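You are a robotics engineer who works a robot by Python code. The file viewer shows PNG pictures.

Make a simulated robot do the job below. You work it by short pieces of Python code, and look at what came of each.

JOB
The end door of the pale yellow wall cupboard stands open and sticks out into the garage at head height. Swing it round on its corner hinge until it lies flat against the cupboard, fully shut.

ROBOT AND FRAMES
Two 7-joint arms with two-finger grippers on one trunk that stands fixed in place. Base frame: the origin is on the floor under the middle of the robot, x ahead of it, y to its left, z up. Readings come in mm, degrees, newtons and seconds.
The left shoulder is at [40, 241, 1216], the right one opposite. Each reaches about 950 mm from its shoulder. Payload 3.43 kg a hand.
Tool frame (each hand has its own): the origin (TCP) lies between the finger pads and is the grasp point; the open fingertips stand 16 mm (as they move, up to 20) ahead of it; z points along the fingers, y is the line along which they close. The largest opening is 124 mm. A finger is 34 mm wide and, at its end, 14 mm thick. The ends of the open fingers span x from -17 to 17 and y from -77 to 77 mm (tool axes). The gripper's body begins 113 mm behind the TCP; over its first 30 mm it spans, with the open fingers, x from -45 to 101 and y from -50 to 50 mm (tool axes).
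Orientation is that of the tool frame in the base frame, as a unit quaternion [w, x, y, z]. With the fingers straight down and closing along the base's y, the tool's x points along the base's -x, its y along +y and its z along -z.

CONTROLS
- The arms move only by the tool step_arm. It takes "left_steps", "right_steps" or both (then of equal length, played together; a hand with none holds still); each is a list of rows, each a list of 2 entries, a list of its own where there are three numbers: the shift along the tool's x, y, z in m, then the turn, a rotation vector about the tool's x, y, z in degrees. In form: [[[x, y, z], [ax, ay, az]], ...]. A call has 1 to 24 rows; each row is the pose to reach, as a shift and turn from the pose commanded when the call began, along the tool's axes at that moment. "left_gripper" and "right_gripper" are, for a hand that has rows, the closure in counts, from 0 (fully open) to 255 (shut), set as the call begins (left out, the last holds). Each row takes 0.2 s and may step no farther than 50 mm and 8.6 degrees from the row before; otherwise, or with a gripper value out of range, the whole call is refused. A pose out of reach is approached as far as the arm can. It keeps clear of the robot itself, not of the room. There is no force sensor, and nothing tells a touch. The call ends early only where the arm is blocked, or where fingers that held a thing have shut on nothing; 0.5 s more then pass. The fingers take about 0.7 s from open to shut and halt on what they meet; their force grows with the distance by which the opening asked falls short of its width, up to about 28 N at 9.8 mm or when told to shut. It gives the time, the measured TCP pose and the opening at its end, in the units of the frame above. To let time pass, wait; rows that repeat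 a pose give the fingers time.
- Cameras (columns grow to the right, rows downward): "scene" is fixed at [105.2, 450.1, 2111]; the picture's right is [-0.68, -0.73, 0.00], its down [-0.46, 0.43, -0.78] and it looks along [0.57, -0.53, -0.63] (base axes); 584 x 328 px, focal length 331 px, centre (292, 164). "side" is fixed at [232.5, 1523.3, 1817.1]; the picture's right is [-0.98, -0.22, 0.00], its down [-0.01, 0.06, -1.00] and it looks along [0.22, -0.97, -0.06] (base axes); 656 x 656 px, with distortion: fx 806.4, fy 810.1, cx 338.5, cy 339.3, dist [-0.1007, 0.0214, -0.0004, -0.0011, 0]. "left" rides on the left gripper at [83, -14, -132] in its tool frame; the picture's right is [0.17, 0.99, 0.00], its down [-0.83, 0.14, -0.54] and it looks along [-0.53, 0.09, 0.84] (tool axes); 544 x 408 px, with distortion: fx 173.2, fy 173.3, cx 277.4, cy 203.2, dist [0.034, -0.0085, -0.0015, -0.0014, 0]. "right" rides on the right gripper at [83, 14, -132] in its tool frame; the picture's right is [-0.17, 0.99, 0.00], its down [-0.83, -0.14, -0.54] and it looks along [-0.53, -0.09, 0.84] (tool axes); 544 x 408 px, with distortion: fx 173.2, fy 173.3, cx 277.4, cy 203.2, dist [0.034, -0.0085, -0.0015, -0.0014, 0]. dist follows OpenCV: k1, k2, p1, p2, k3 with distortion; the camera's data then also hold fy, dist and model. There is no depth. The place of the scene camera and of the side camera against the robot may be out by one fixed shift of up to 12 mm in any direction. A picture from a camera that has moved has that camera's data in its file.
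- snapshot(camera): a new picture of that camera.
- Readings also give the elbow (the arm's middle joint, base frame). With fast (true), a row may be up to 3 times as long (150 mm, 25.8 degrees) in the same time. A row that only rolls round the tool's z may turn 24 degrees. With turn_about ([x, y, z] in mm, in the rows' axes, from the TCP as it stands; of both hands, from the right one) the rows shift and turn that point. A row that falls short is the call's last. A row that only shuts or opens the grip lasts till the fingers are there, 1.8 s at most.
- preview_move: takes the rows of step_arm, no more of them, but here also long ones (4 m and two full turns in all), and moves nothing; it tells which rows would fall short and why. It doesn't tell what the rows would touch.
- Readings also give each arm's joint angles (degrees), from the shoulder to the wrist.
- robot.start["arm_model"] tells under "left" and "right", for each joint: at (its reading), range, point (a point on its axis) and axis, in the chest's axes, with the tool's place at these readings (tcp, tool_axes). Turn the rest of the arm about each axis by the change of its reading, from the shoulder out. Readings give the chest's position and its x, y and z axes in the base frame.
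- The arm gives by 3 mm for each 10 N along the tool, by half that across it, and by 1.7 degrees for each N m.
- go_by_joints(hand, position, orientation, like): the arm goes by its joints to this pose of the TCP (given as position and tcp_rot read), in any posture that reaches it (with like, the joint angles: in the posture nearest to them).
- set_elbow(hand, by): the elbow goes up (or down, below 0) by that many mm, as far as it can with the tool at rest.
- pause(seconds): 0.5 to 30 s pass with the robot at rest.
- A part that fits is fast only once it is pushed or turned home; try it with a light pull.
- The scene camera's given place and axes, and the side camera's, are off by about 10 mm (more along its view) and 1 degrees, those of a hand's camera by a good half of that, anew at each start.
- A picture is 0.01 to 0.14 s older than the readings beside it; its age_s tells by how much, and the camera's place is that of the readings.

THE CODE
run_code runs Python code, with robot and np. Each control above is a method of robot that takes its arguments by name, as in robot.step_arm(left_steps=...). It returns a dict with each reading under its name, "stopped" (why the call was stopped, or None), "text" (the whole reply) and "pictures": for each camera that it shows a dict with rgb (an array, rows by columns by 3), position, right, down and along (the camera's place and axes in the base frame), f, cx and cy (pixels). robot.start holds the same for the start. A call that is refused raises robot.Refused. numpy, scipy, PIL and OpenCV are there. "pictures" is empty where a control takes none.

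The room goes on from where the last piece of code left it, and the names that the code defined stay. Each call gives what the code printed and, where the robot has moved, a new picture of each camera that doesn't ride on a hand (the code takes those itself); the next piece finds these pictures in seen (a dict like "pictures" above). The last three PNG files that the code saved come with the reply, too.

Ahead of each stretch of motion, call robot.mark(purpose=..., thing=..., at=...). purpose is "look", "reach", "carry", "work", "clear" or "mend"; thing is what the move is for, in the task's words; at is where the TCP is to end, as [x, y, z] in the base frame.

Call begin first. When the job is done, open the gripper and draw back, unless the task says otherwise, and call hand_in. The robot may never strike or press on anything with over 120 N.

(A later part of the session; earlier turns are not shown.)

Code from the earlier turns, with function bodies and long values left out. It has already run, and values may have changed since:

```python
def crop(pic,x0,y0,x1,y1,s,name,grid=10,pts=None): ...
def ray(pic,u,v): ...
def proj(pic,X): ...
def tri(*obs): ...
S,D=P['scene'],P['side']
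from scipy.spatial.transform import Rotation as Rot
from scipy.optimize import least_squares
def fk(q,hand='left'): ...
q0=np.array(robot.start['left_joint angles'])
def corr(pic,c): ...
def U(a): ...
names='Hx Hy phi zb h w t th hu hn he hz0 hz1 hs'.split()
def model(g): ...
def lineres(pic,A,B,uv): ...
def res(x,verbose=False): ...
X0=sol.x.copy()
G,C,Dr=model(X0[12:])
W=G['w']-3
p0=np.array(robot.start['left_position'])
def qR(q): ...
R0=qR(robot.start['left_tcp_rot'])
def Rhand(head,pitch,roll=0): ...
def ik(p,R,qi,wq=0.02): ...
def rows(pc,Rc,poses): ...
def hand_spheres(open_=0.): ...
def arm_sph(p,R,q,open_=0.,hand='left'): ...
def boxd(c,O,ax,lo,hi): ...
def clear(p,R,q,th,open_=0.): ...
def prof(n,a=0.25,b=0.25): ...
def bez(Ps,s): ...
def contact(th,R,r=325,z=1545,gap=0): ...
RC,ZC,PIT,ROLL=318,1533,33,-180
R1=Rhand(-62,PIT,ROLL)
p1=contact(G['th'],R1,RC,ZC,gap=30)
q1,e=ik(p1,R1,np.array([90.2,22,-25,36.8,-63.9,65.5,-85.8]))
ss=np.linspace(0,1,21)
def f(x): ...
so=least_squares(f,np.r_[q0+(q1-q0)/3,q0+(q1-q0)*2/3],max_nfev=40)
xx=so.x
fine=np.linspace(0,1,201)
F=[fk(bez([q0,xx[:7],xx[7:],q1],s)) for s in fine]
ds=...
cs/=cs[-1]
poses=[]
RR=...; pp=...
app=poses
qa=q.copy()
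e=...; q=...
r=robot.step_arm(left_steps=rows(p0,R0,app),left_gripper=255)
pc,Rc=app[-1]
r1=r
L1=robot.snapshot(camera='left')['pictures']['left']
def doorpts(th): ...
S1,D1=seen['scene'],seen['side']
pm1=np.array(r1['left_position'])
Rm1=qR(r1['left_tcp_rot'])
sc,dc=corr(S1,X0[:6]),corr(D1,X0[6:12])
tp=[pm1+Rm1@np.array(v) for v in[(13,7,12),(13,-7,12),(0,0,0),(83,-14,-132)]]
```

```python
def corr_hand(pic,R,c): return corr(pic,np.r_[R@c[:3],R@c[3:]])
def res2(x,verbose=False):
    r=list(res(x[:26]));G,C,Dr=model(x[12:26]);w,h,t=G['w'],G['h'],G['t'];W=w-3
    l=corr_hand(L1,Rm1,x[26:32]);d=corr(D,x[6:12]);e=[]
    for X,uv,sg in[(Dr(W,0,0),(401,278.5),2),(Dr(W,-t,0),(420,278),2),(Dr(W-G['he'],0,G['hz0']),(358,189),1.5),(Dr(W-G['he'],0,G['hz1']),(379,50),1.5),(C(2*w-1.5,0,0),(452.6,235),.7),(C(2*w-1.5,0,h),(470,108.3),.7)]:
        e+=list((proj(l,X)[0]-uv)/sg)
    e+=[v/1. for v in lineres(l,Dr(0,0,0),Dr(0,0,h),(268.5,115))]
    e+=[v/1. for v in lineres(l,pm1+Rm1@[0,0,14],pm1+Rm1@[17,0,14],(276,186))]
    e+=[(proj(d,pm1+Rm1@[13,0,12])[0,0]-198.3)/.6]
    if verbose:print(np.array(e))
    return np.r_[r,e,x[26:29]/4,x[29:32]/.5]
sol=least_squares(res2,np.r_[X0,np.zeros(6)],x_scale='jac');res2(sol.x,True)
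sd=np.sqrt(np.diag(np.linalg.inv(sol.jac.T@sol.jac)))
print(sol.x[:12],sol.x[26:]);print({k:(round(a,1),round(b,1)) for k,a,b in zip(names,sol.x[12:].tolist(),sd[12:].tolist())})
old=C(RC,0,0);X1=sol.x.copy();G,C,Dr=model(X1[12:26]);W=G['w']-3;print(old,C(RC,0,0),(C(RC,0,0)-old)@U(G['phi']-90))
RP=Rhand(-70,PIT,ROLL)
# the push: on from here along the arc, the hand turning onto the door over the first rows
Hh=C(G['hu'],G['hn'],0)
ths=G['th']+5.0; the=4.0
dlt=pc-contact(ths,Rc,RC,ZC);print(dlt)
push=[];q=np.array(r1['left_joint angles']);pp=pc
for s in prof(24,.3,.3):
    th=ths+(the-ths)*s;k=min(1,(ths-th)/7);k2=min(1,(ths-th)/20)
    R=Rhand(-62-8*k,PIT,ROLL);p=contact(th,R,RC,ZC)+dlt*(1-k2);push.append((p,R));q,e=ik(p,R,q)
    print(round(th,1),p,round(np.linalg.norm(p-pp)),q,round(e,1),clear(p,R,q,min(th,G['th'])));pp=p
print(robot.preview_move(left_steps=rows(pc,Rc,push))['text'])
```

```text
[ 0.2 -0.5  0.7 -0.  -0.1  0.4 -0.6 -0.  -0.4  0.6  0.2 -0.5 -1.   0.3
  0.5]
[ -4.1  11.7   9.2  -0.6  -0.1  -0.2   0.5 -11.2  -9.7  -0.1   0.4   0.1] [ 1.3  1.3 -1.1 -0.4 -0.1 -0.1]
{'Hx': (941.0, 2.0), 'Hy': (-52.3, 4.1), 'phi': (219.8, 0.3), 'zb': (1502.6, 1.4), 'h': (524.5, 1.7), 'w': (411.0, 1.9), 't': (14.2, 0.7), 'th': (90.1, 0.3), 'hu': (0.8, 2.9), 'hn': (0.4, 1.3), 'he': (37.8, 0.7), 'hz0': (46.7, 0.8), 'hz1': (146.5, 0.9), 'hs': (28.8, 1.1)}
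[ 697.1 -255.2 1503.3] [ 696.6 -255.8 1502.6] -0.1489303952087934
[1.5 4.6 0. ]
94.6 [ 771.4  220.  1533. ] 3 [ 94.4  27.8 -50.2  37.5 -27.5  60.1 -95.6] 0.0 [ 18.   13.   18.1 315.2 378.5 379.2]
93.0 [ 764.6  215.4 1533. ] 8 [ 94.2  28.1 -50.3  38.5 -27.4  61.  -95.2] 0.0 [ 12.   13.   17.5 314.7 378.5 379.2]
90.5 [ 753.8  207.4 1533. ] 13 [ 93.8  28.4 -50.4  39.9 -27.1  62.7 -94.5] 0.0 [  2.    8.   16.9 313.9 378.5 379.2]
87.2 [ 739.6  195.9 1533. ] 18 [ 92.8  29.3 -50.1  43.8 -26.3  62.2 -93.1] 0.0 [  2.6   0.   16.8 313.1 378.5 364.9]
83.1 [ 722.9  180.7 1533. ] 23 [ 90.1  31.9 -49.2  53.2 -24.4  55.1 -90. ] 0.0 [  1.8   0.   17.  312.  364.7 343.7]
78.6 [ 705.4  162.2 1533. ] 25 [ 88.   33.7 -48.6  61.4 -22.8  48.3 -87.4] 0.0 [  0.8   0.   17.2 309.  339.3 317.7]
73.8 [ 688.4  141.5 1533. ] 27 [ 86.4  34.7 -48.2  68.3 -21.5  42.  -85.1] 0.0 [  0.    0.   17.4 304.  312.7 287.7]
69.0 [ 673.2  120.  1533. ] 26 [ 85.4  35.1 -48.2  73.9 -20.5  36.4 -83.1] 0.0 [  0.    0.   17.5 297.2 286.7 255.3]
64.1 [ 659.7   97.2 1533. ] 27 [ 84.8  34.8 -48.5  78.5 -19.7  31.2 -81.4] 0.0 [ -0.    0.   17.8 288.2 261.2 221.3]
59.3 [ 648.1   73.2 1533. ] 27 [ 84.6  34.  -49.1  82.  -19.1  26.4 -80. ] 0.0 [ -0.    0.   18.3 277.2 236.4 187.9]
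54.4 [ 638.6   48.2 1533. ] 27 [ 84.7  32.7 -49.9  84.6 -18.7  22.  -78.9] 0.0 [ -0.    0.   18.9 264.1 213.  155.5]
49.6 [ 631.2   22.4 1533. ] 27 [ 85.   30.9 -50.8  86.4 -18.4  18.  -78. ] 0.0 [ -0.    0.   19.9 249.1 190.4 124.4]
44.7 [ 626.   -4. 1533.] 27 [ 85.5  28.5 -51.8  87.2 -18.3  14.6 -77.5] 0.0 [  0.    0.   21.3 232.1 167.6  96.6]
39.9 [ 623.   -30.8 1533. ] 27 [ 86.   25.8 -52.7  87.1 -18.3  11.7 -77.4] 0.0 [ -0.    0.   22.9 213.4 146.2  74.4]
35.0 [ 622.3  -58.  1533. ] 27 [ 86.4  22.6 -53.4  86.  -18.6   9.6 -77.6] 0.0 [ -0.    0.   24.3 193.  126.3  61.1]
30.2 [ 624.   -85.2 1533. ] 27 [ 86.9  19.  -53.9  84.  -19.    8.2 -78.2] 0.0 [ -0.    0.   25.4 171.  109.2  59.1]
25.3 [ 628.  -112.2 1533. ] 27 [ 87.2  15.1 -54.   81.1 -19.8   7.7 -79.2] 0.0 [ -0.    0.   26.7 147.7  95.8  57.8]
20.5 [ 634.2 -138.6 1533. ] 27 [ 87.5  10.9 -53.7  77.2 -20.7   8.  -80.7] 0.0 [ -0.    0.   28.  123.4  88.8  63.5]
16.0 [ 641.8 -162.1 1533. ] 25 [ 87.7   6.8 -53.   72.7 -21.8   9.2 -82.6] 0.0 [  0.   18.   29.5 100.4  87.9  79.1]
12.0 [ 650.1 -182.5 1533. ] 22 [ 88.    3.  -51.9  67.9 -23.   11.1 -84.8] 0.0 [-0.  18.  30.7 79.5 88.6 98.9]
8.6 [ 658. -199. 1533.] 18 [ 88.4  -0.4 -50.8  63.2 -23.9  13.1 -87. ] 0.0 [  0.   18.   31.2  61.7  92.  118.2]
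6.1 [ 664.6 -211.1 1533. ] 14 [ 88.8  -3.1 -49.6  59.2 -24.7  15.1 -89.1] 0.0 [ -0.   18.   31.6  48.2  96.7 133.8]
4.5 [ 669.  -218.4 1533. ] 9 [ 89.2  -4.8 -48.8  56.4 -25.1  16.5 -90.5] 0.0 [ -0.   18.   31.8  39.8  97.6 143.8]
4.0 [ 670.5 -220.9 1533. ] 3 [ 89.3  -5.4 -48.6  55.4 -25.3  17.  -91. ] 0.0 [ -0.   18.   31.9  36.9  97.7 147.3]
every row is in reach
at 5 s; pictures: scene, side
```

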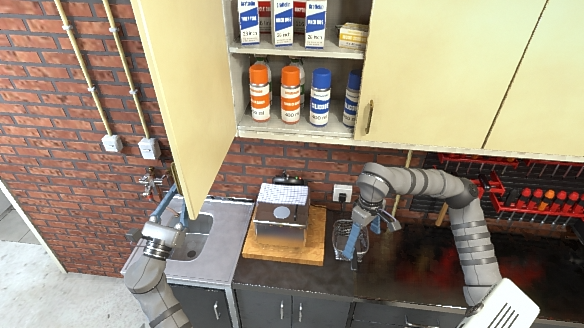

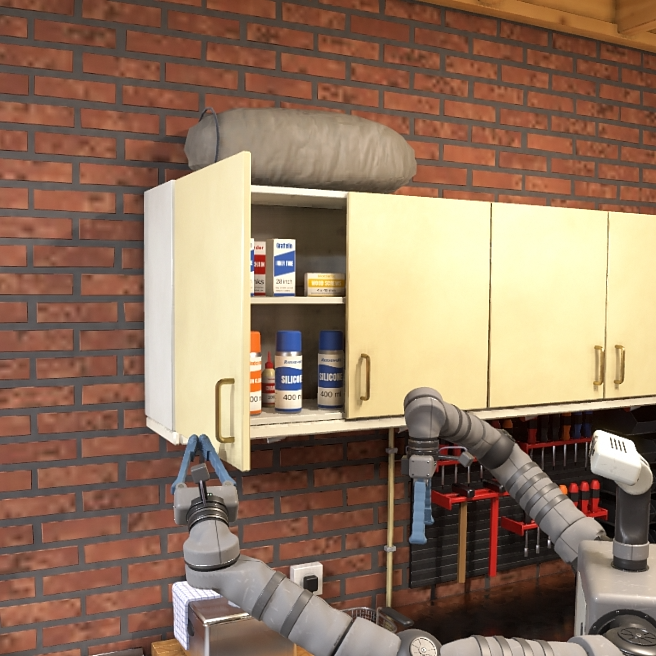

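```python
robot.mark(purpose="work",thing="end door of the pale yellow wall cupboard",at=contact(0,RP,RC,ZC).tolist())
r=robot.step_arm(left_steps=rows(pc,Rc,push))
print(r['text'],r['stopped']); pc,Rc=push[-1]
print(pc,np.degrees(Rot.from_matrix(qR(r['left_tcp_rot'])@Rc.T).as_rotvec()))
r2=r;pm2=np.array(r['left_position']);Rm2=qR(r['left_tcp_rot'])
L2=robot.snapshot(camera='left')['pictures']['left']
crop(L2,0,0,544,408,2,'a.png',grid=50,pts=proj(corr_hand(L2,Rm2,X1[26:]),doorpts(4)))
```

```text
t: 10.5
left_position: [670.1, -220.1, 1533.3]
left_tcp_rot: [0.504, 0.39, -0.274, 0.72]
left_finger_gap: 0.1
left_joint angles: [89.2, -5.2, -48.4, 55.9, -26.5, 16.8, -89.7]
left_elbow: [402.7, 183.2, 1231.7]
right_position: [424.2, -142.6, 1311.6]
right_tcp_rot: [0.001, 0.0, 1.0, 0.001]
right_finger_gap: 124.0
right_joint angles: [130.9, 33.5, -89.3, 94.2, -107.2, 140.8, -167.1]
right_elbow: [284.6, -418.8, 1426.0]
left joints allow a turn about the tool's z of: [100.0, -330.0]
chest position: [0.9, -0.8, 1216.3]
chest axes: [[1.0, 0.0, 0.0], [0.0, 1.0, 0.0], [0.0, 0.0, 1.0]] None
[ 670.5 -220.9 1533. ] [-0.  -0.1 -0. ]
at 11 s; pictures: scene, side, a.png
```

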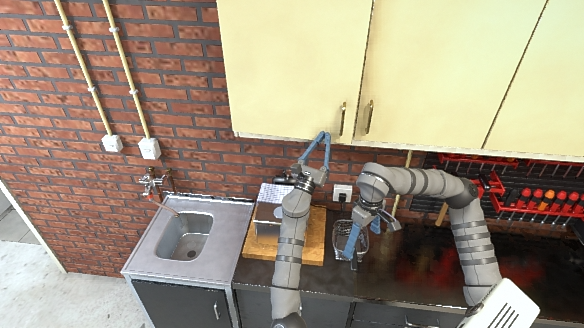

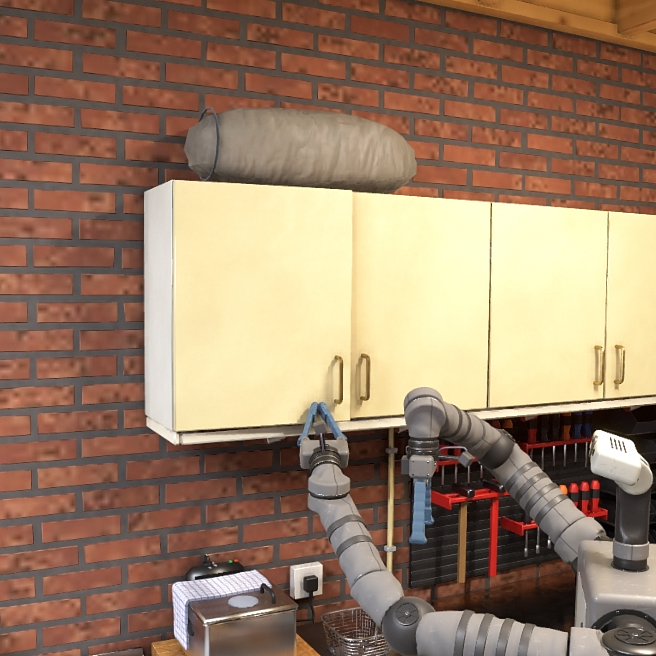

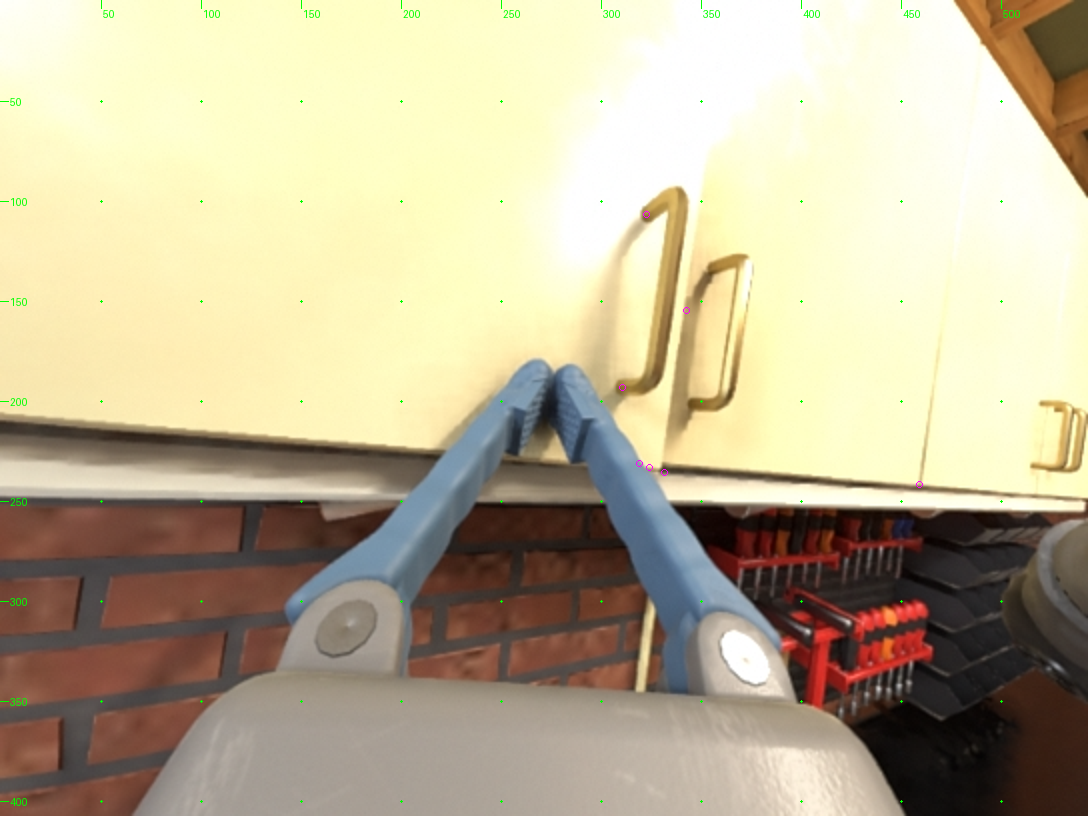

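```python
S2,D2=seen['scene'],seen['side']
l2=corr_hand(L2,Rm2,X1[26:]);s2=corr(S2,X1[:6]);d2=corr(D2,X1[6:12])
def dp(th): return [Dr(W,0,0,th),Dr(W,0,G['h'],th),Dr(W-G['he'],0,G['hz0'],th),Dr(W-G['he'],0,G['hz1'],th),Dr(W-G['he'],G['hs'],96,th)]
nb=[C(G['w'],0,0),C(G['w'],0,G['h']),C(G['w']+G['he'],0,G['hz0']),C(G['w']+G['he'],0,G['hz1']),C(G['w']+G['he'],G['hs'],96)]
for th in(4,3,0):print(th,proj(l2,dp(th)).ravel(),proj(d2,dp(th)).ravel(),proj(s2,dp(th)).ravel())
crop(L2,240,85,390,250,7,'a.png',pts=proj(l2,dp(4)+nb))
crop(D2,295,340,385,440,10,'b.png',pts=proj(d2,dp(4)+nb))
crop(S2,300,85,390,165,10,'c.png',pts=proj(s2,dp(4)+nb))
```

```text
4 [ 331.9  235.8  380.2 -160.6  310.6  193.5  322.6  106.8  333.   143.8] [351.3 420.2 353.2 189.8 336.3 400.8 336.6 357.  341.4 380.6] [351.8 144.2 379.1 -44.9 341.6 130.8 344.9 102.7 342.5 122.1]
3 [ 328.2  234.6  377.1 -156.1  307.6  193.6  319.2  109.4  329.2  145.7] [350.  419.7 351.9 190.1 335.2 400.4 335.5 356.8 340.5 380.3] [351.9 142.9 379.  -45.3 341.7 129.7 345.  101.7 342.8 121. ]
0 [ 317.8  231.3  366.4 -139.5  299.2  193.6  309.8  116.3  318.7  150.5] [345.9 418.3 347.8 191.1 331.6 399.3 331.9 356.1 337.4 379.3] [351.9 139.3 378.5 -46.4 341.9 126.6 345.1  98.7 343.4 117.8]
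at 11 s; pictures: a.png, b.png, c.png
```

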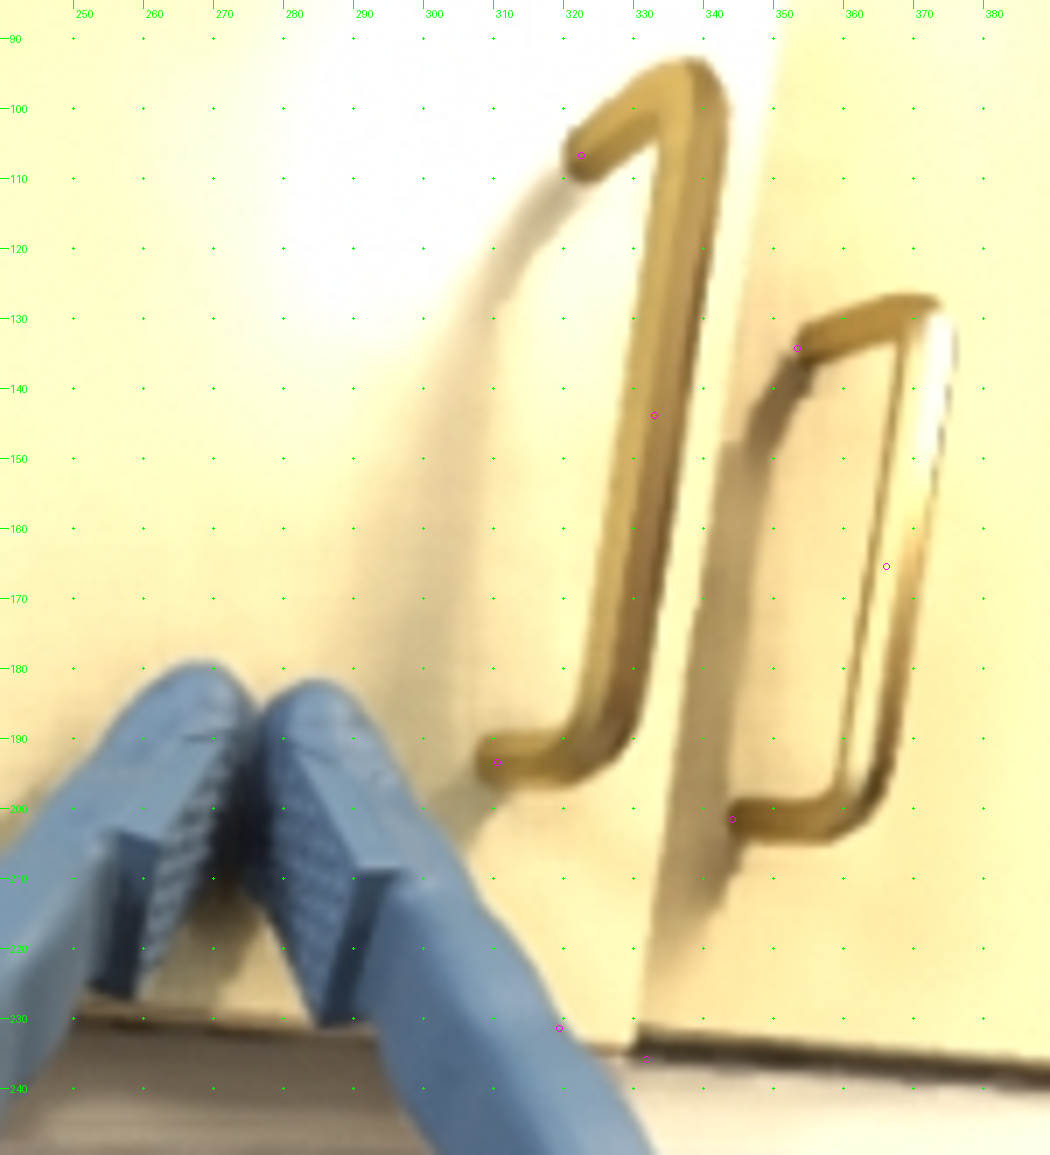

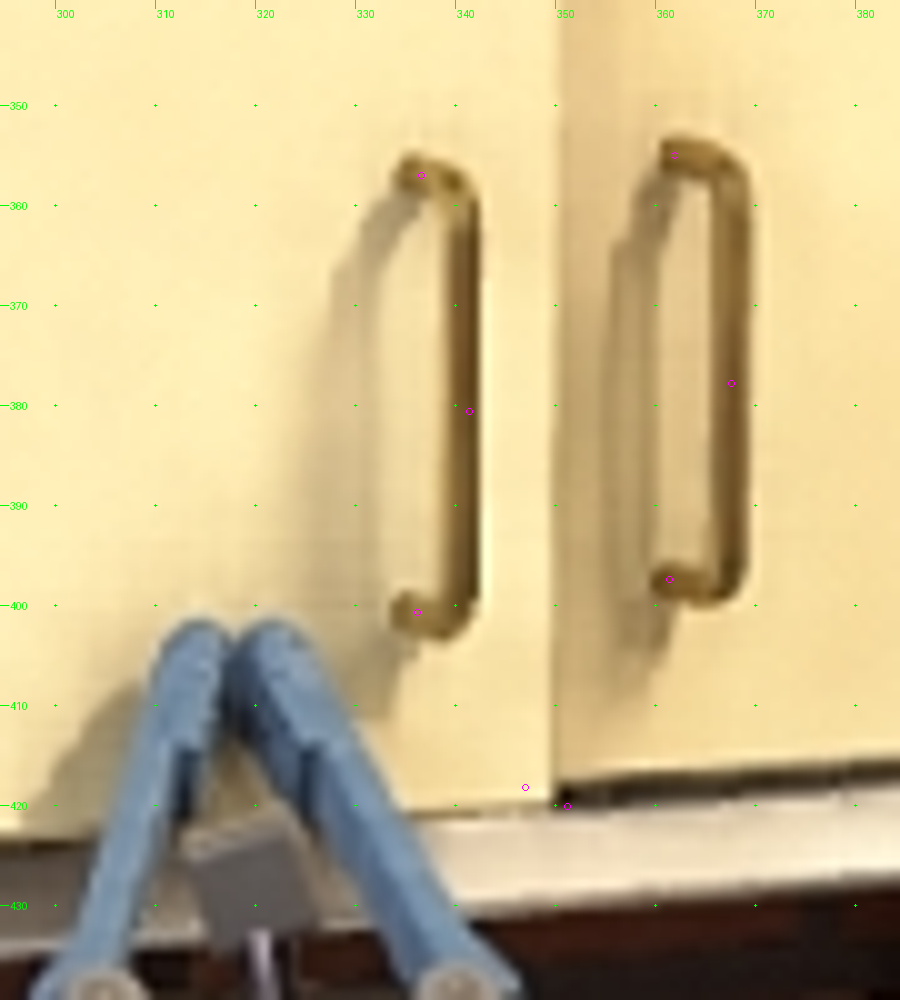

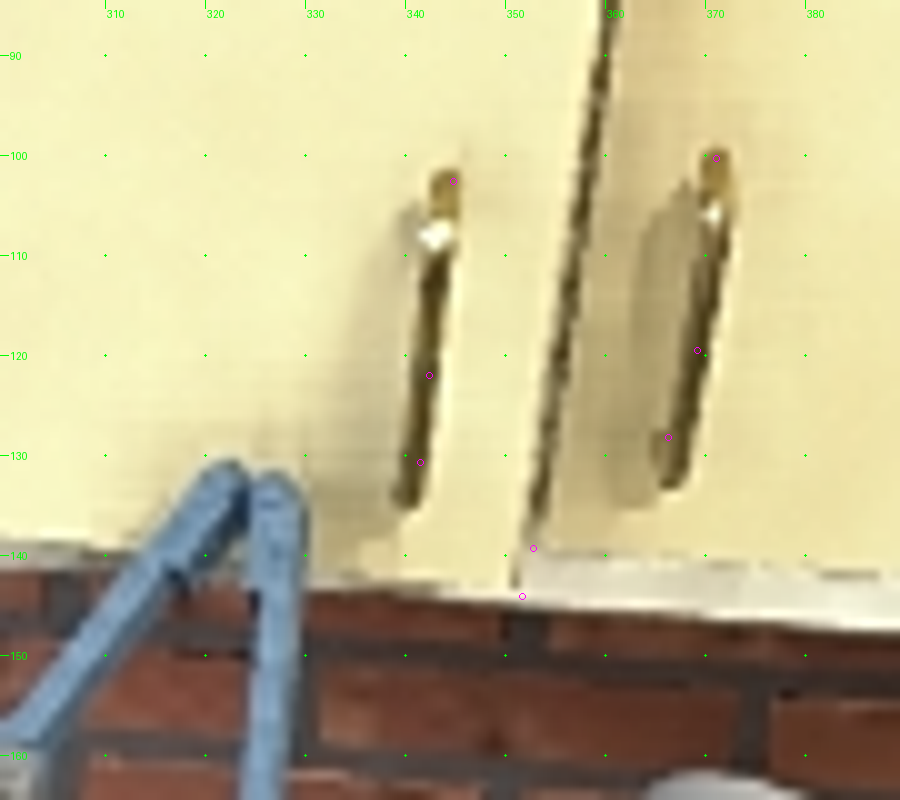

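```python
fin=[(contact(4-4.55*s,RP,RC,ZC),RP) for s in prof(5,.3,.6)]
robot.mark(purpose="work",thing="end door of the pale yellow wall cupboard",at=fin[-1][0].tolist())
r=robot.step_arm(left_steps=rows(pc,Rc,fin))
print(r['text'],r['stopped']); pc,Rc=fin[-1]
pm3=np.array(r['left_position']);Rm3=qR(r['left_tcp_rot'])
print(pc,(pm3-pc)@U(G['phi']-90),(pm2-push[-1][0])@U(G['phi']-90),np.degrees(Rot.from_matrix(Rm3@Rc.T).as_rotvec()))
L3=robot.snapshot(camera='left')['pictures']['left'];S3=robot.snapshot(camera='scene')['pictures']['scene'];D3=robot.snapshot(camera='side')['pictures']['side']
l3=corr_hand(L3,Rm3,X1[26:])
crop(L3,240,85,400,250,7,'a.png',pts=proj(l3,dp(0)+nb))
crop(D3,295,170,385,215,12,'b.png',pts=proj(d2,dp(0)+nb))
crop(S3,300,85,390,165,10,'c.png',pts=proj(s2,dp(0)+nb))
```

```text
t: 11.9
left_position: [681.3, -236.7, 1533.0]
left_tcp_rot: [0.504, 0.391, -0.274, 0.72]
left_finger_gap: 0.1
left_joint angles: [90.7, -10.0, -45.7, 47.2, -27.8, 21.6, -94.2]
left_elbow: [393.6, 153.2, 1240.4]
right_position: [423.5, -141.5, 1311.2]
right_tcp_rot: [0.001, 0.0, 1.0, 0.0]
right_finger_gap: 124.0
right_joint angles: [131.0, 33.5, -89.3, 94.2, -107.2, 140.8, -167.1]
right_elbow: [284.4, -420.3, 1428.5]
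left joints allow a turn about the tool's z of: [90.0, -320.0]
chest position: [-0.7, 0.8, 1216.2]
chest axes: [[1.0, 0.0004, 0.0006], [-0.0004, 1.0, -0.0008], [-0.0006, 0.0008, 1.0]] None
[ 684.6 -241.6 1533. ] 5.879094022912456 0.8900226317391545 [ 0. -0.  0.]
at 12 s; pictures: scene, side, a.png, b.png, c.png
```

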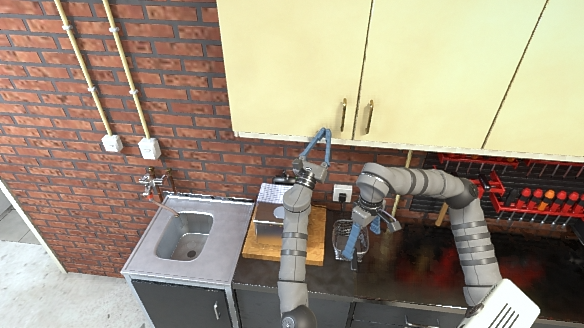

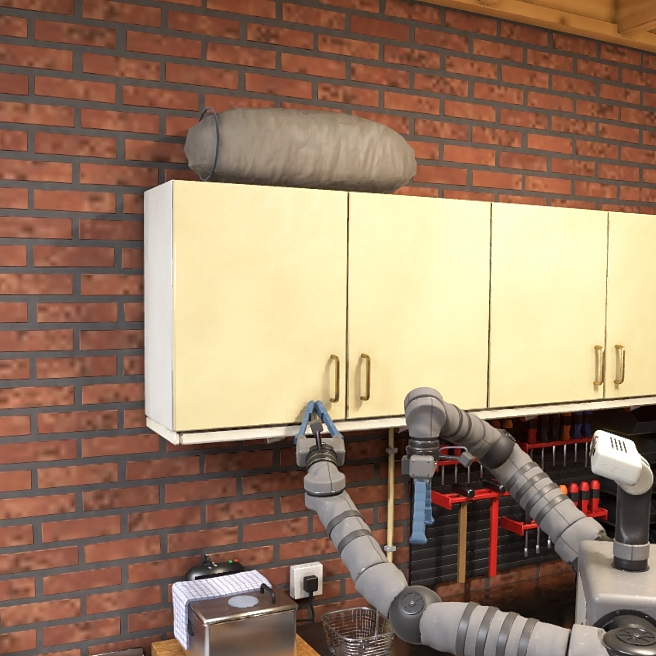

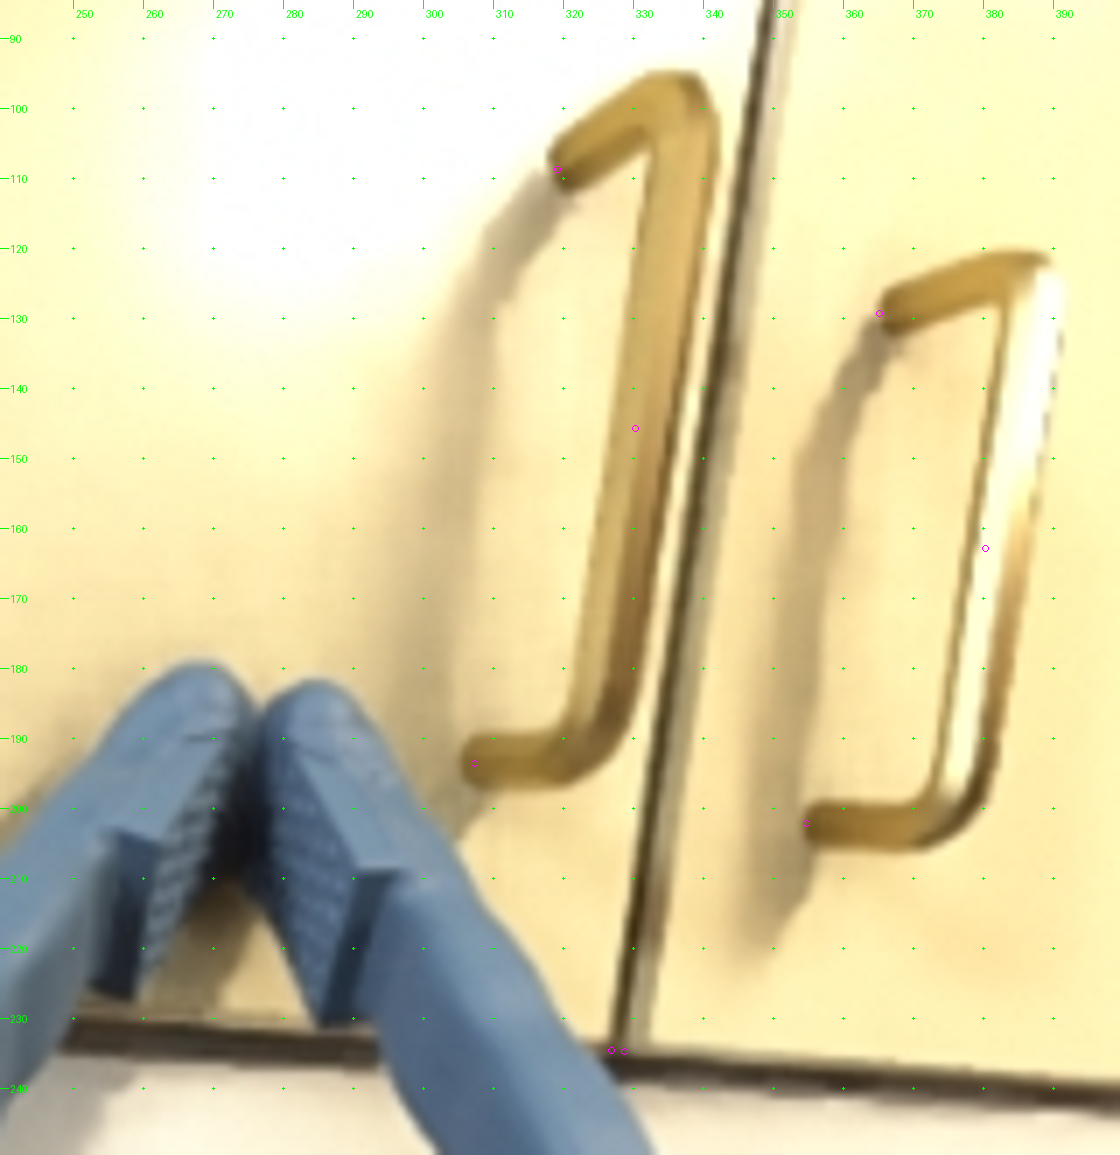

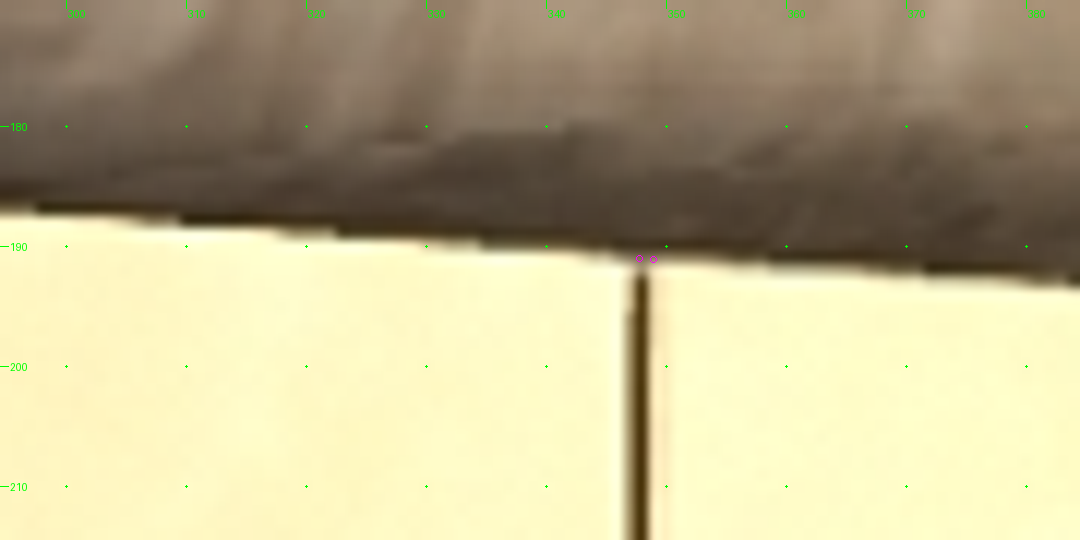

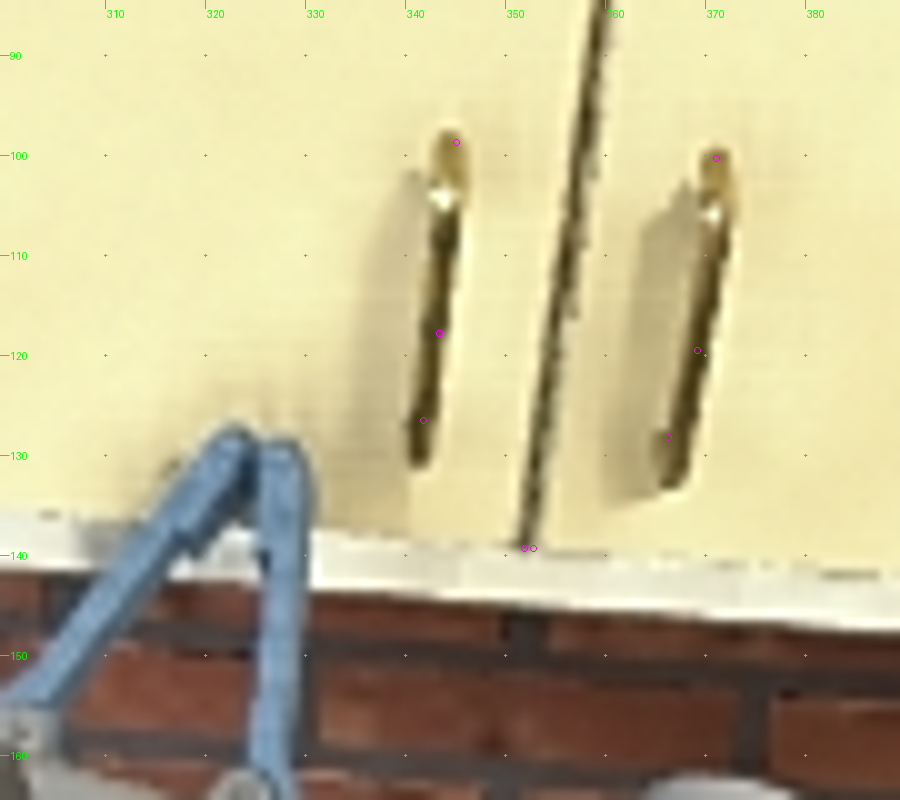

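```python
n=U(G['phi']-90);dv=-Rc[:,2]*150+n*15
back=[(pc+dv*s,Rc) for s in np.cumsum([20,34,38,34,24,12,4])/166]
q=np.array(r['left_joint angles'])
for i,(p,R) in enumerate(back):
    q,e=ik(p,R,q);print(p,q,round(e,1),clear(p,R,q,0,min(1,(0.2*(i+1))/.7)))
pv=robot.preview_move(left_steps=rows(pc,Rc,back))['text'];print(pv)
if 'every row' in pv:
    robot.mark(purpose="clear",thing="end door of the pale yellow wall cupboard",at=back[-1][0].tolist())
    r=robot.step_arm(left_steps=rows(pc,Rc,back),left_gripper=0);print(r['text'],r['stopped']);pc,Rc=back[-1]
    L4=robot.snapshot(camera='left')['pictures']['left'];S4=robot.snapshot(camera='scene')['pictures']['scene'];D4=robot.snapshot(camera='side')['pictures']['side']
    l4=corr_hand(L4,qR(r['left_tcp_rot']),X1[26:])
    crop(L4,200,50,400,220,6,'a.png',pts=proj(l4,dp(0)+nb))
    crop(D4,295,340,385,440,10,'b.png',pts=proj(d2,dp(0)+nb))
    crop(S4,300,85,390,165,10,'c.png',pts=proj(s2,dp(0)+nb))
```

```text
[ 678.3 -226.  1523.2] [ 88.3  -7.2 -46.7  52.7 -27.5  19.4 -92.7] 0.0 [  7.   18.   22.9  22.   95.4 174.1]
[ 667.5 -199.4 1506.4] [ 84.9  -1.3 -48.7  62.7 -26.4  15.5 -89.6] 0.0 [ 28.4  18.   44.   43.4 101.2 174.1]
[ 655.4 -169.7 1487.7] [ 81.5   4.5 -49.9  71.8 -25.4  12.6 -87.5] 0.0 [ 55.7  18.   81.9  67.9  98.7 174.1]
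[ 644.7 -143.1 1471. ] [ 78.6   9.4 -50.2  78.7 -24.8  11.  -86.3] 0.0 [ 84.2  18.  116.2  92.5  98.8 174.1]
[ 637.  -124.4 1459.2] [ 76.5  12.6 -50.1  83.1 -24.4  10.3 -85.8] 0.0 [106.6  18.  139.4 113.   92.5 174.1]
[ 633.2 -115.  1453.3] [ 75.4  14.1 -49.9  85.1 -24.2  10.  -85.6] 0.0 [117.9  18.  151.  123.5  89.5 174.1]
[ 632.  -111.9 1451.3] [ 75.1  14.6 -49.8  85.8 -24.2  10.  -85.6] 0.0 [121.6  18.  154.9 127.1  88.4 174.1]
every row is in reach
t: 13.6
left_position: [630.6, -112.3, 1450.9]
left_tcp_rot: [0.504, 0.394, -0.273, 0.719]
left_finger_gap: 124.0
left_joint angles: [75.1, 14.8, -49.8, 86.1, -25.8, 9.6, -83.4]
left_elbow: [392.6, 311.2, 1143.6]
right_position: [424.2, -143.2, 1310.4]
right_tcp_rot: [0.001, 0.0, 1.0, 0.001]
right_finger_gap: 124.0
right_joint angles: [130.9, 33.6, -89.3, 94.2, -107.2, 140.7, -167.1]
right_elbow: [281.8, -418.1, 1430.6]
left joints allow a turn about the tool's z of: [120.0, -340.0]
chest position: [-0.2, -0.4, 1216.9]
chest axes: [[1.0, 0.0, 0.0], [0.0, 1.0, 0.0], [0.0, 0.0, 1.0]] None
at 14 s; pictures: scene, side, a.png, b.png, c.png
```

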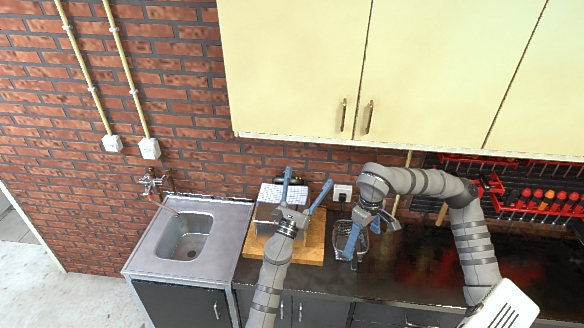

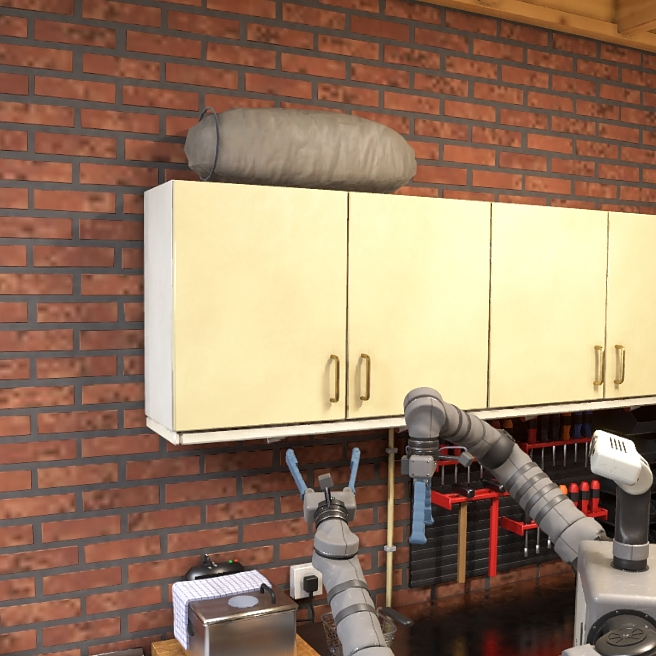

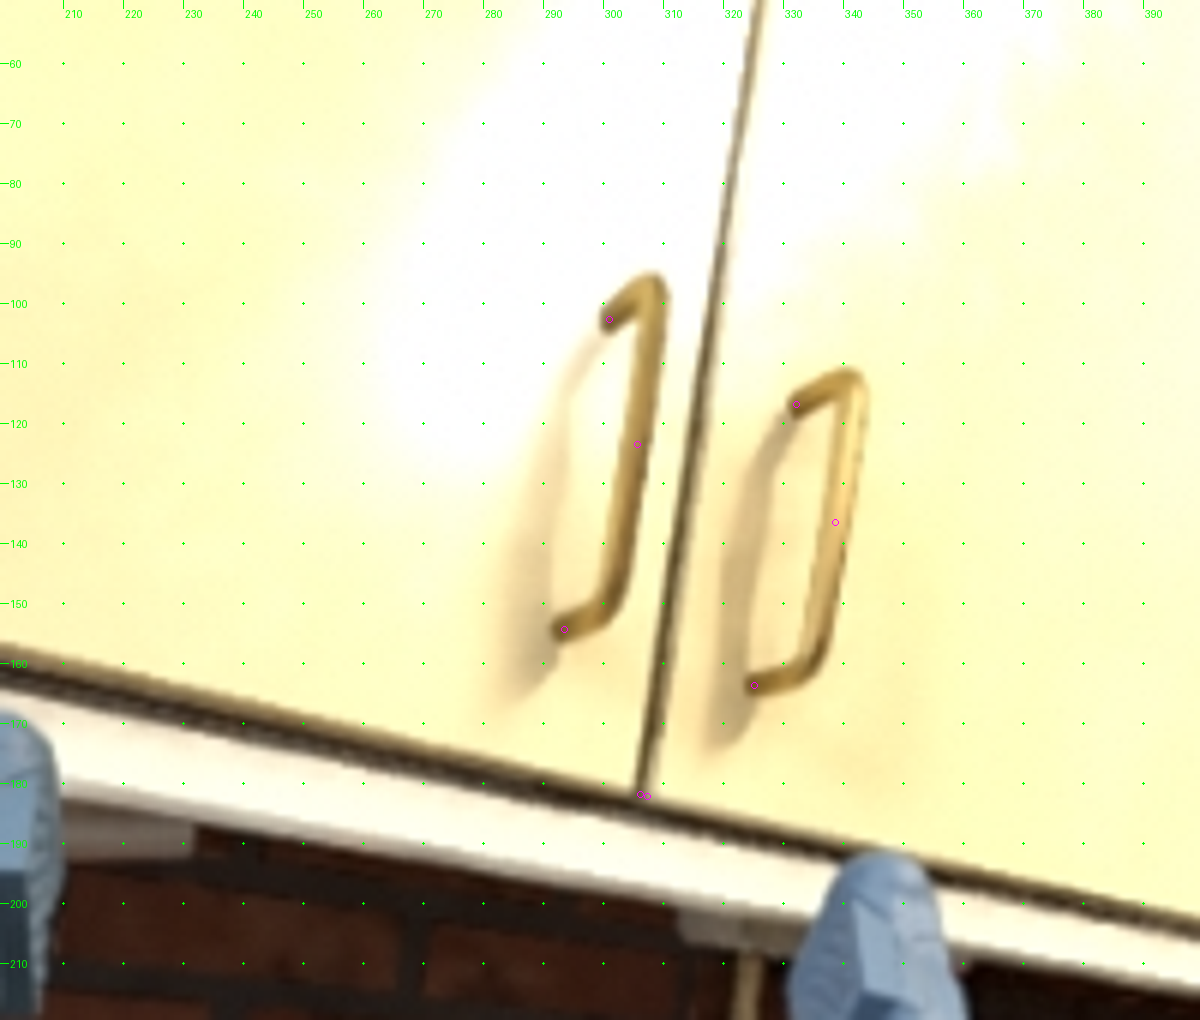

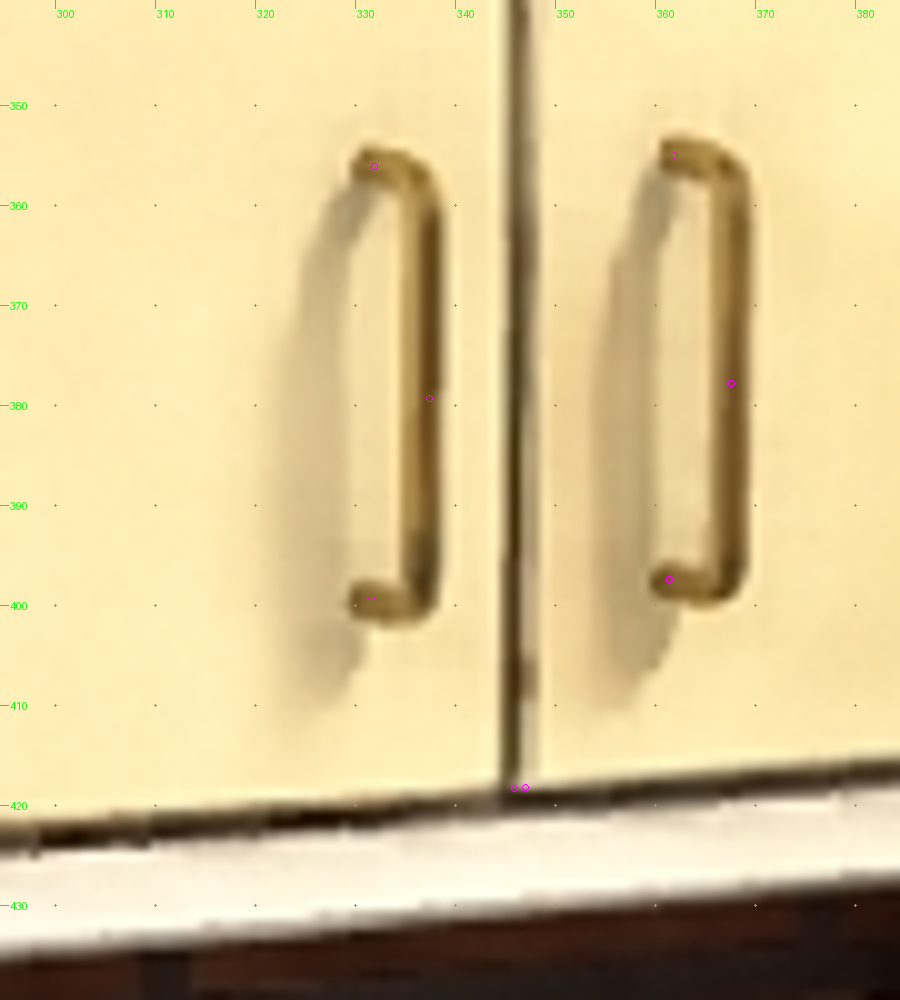

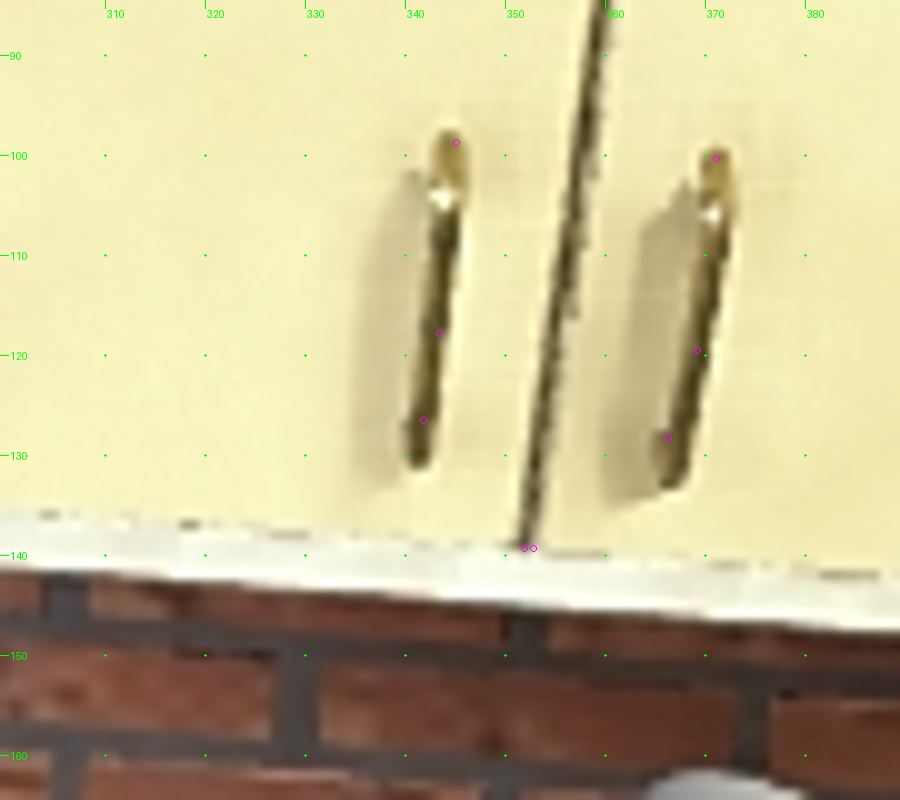

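Request:
hand_in()

```text
Handed in.
```

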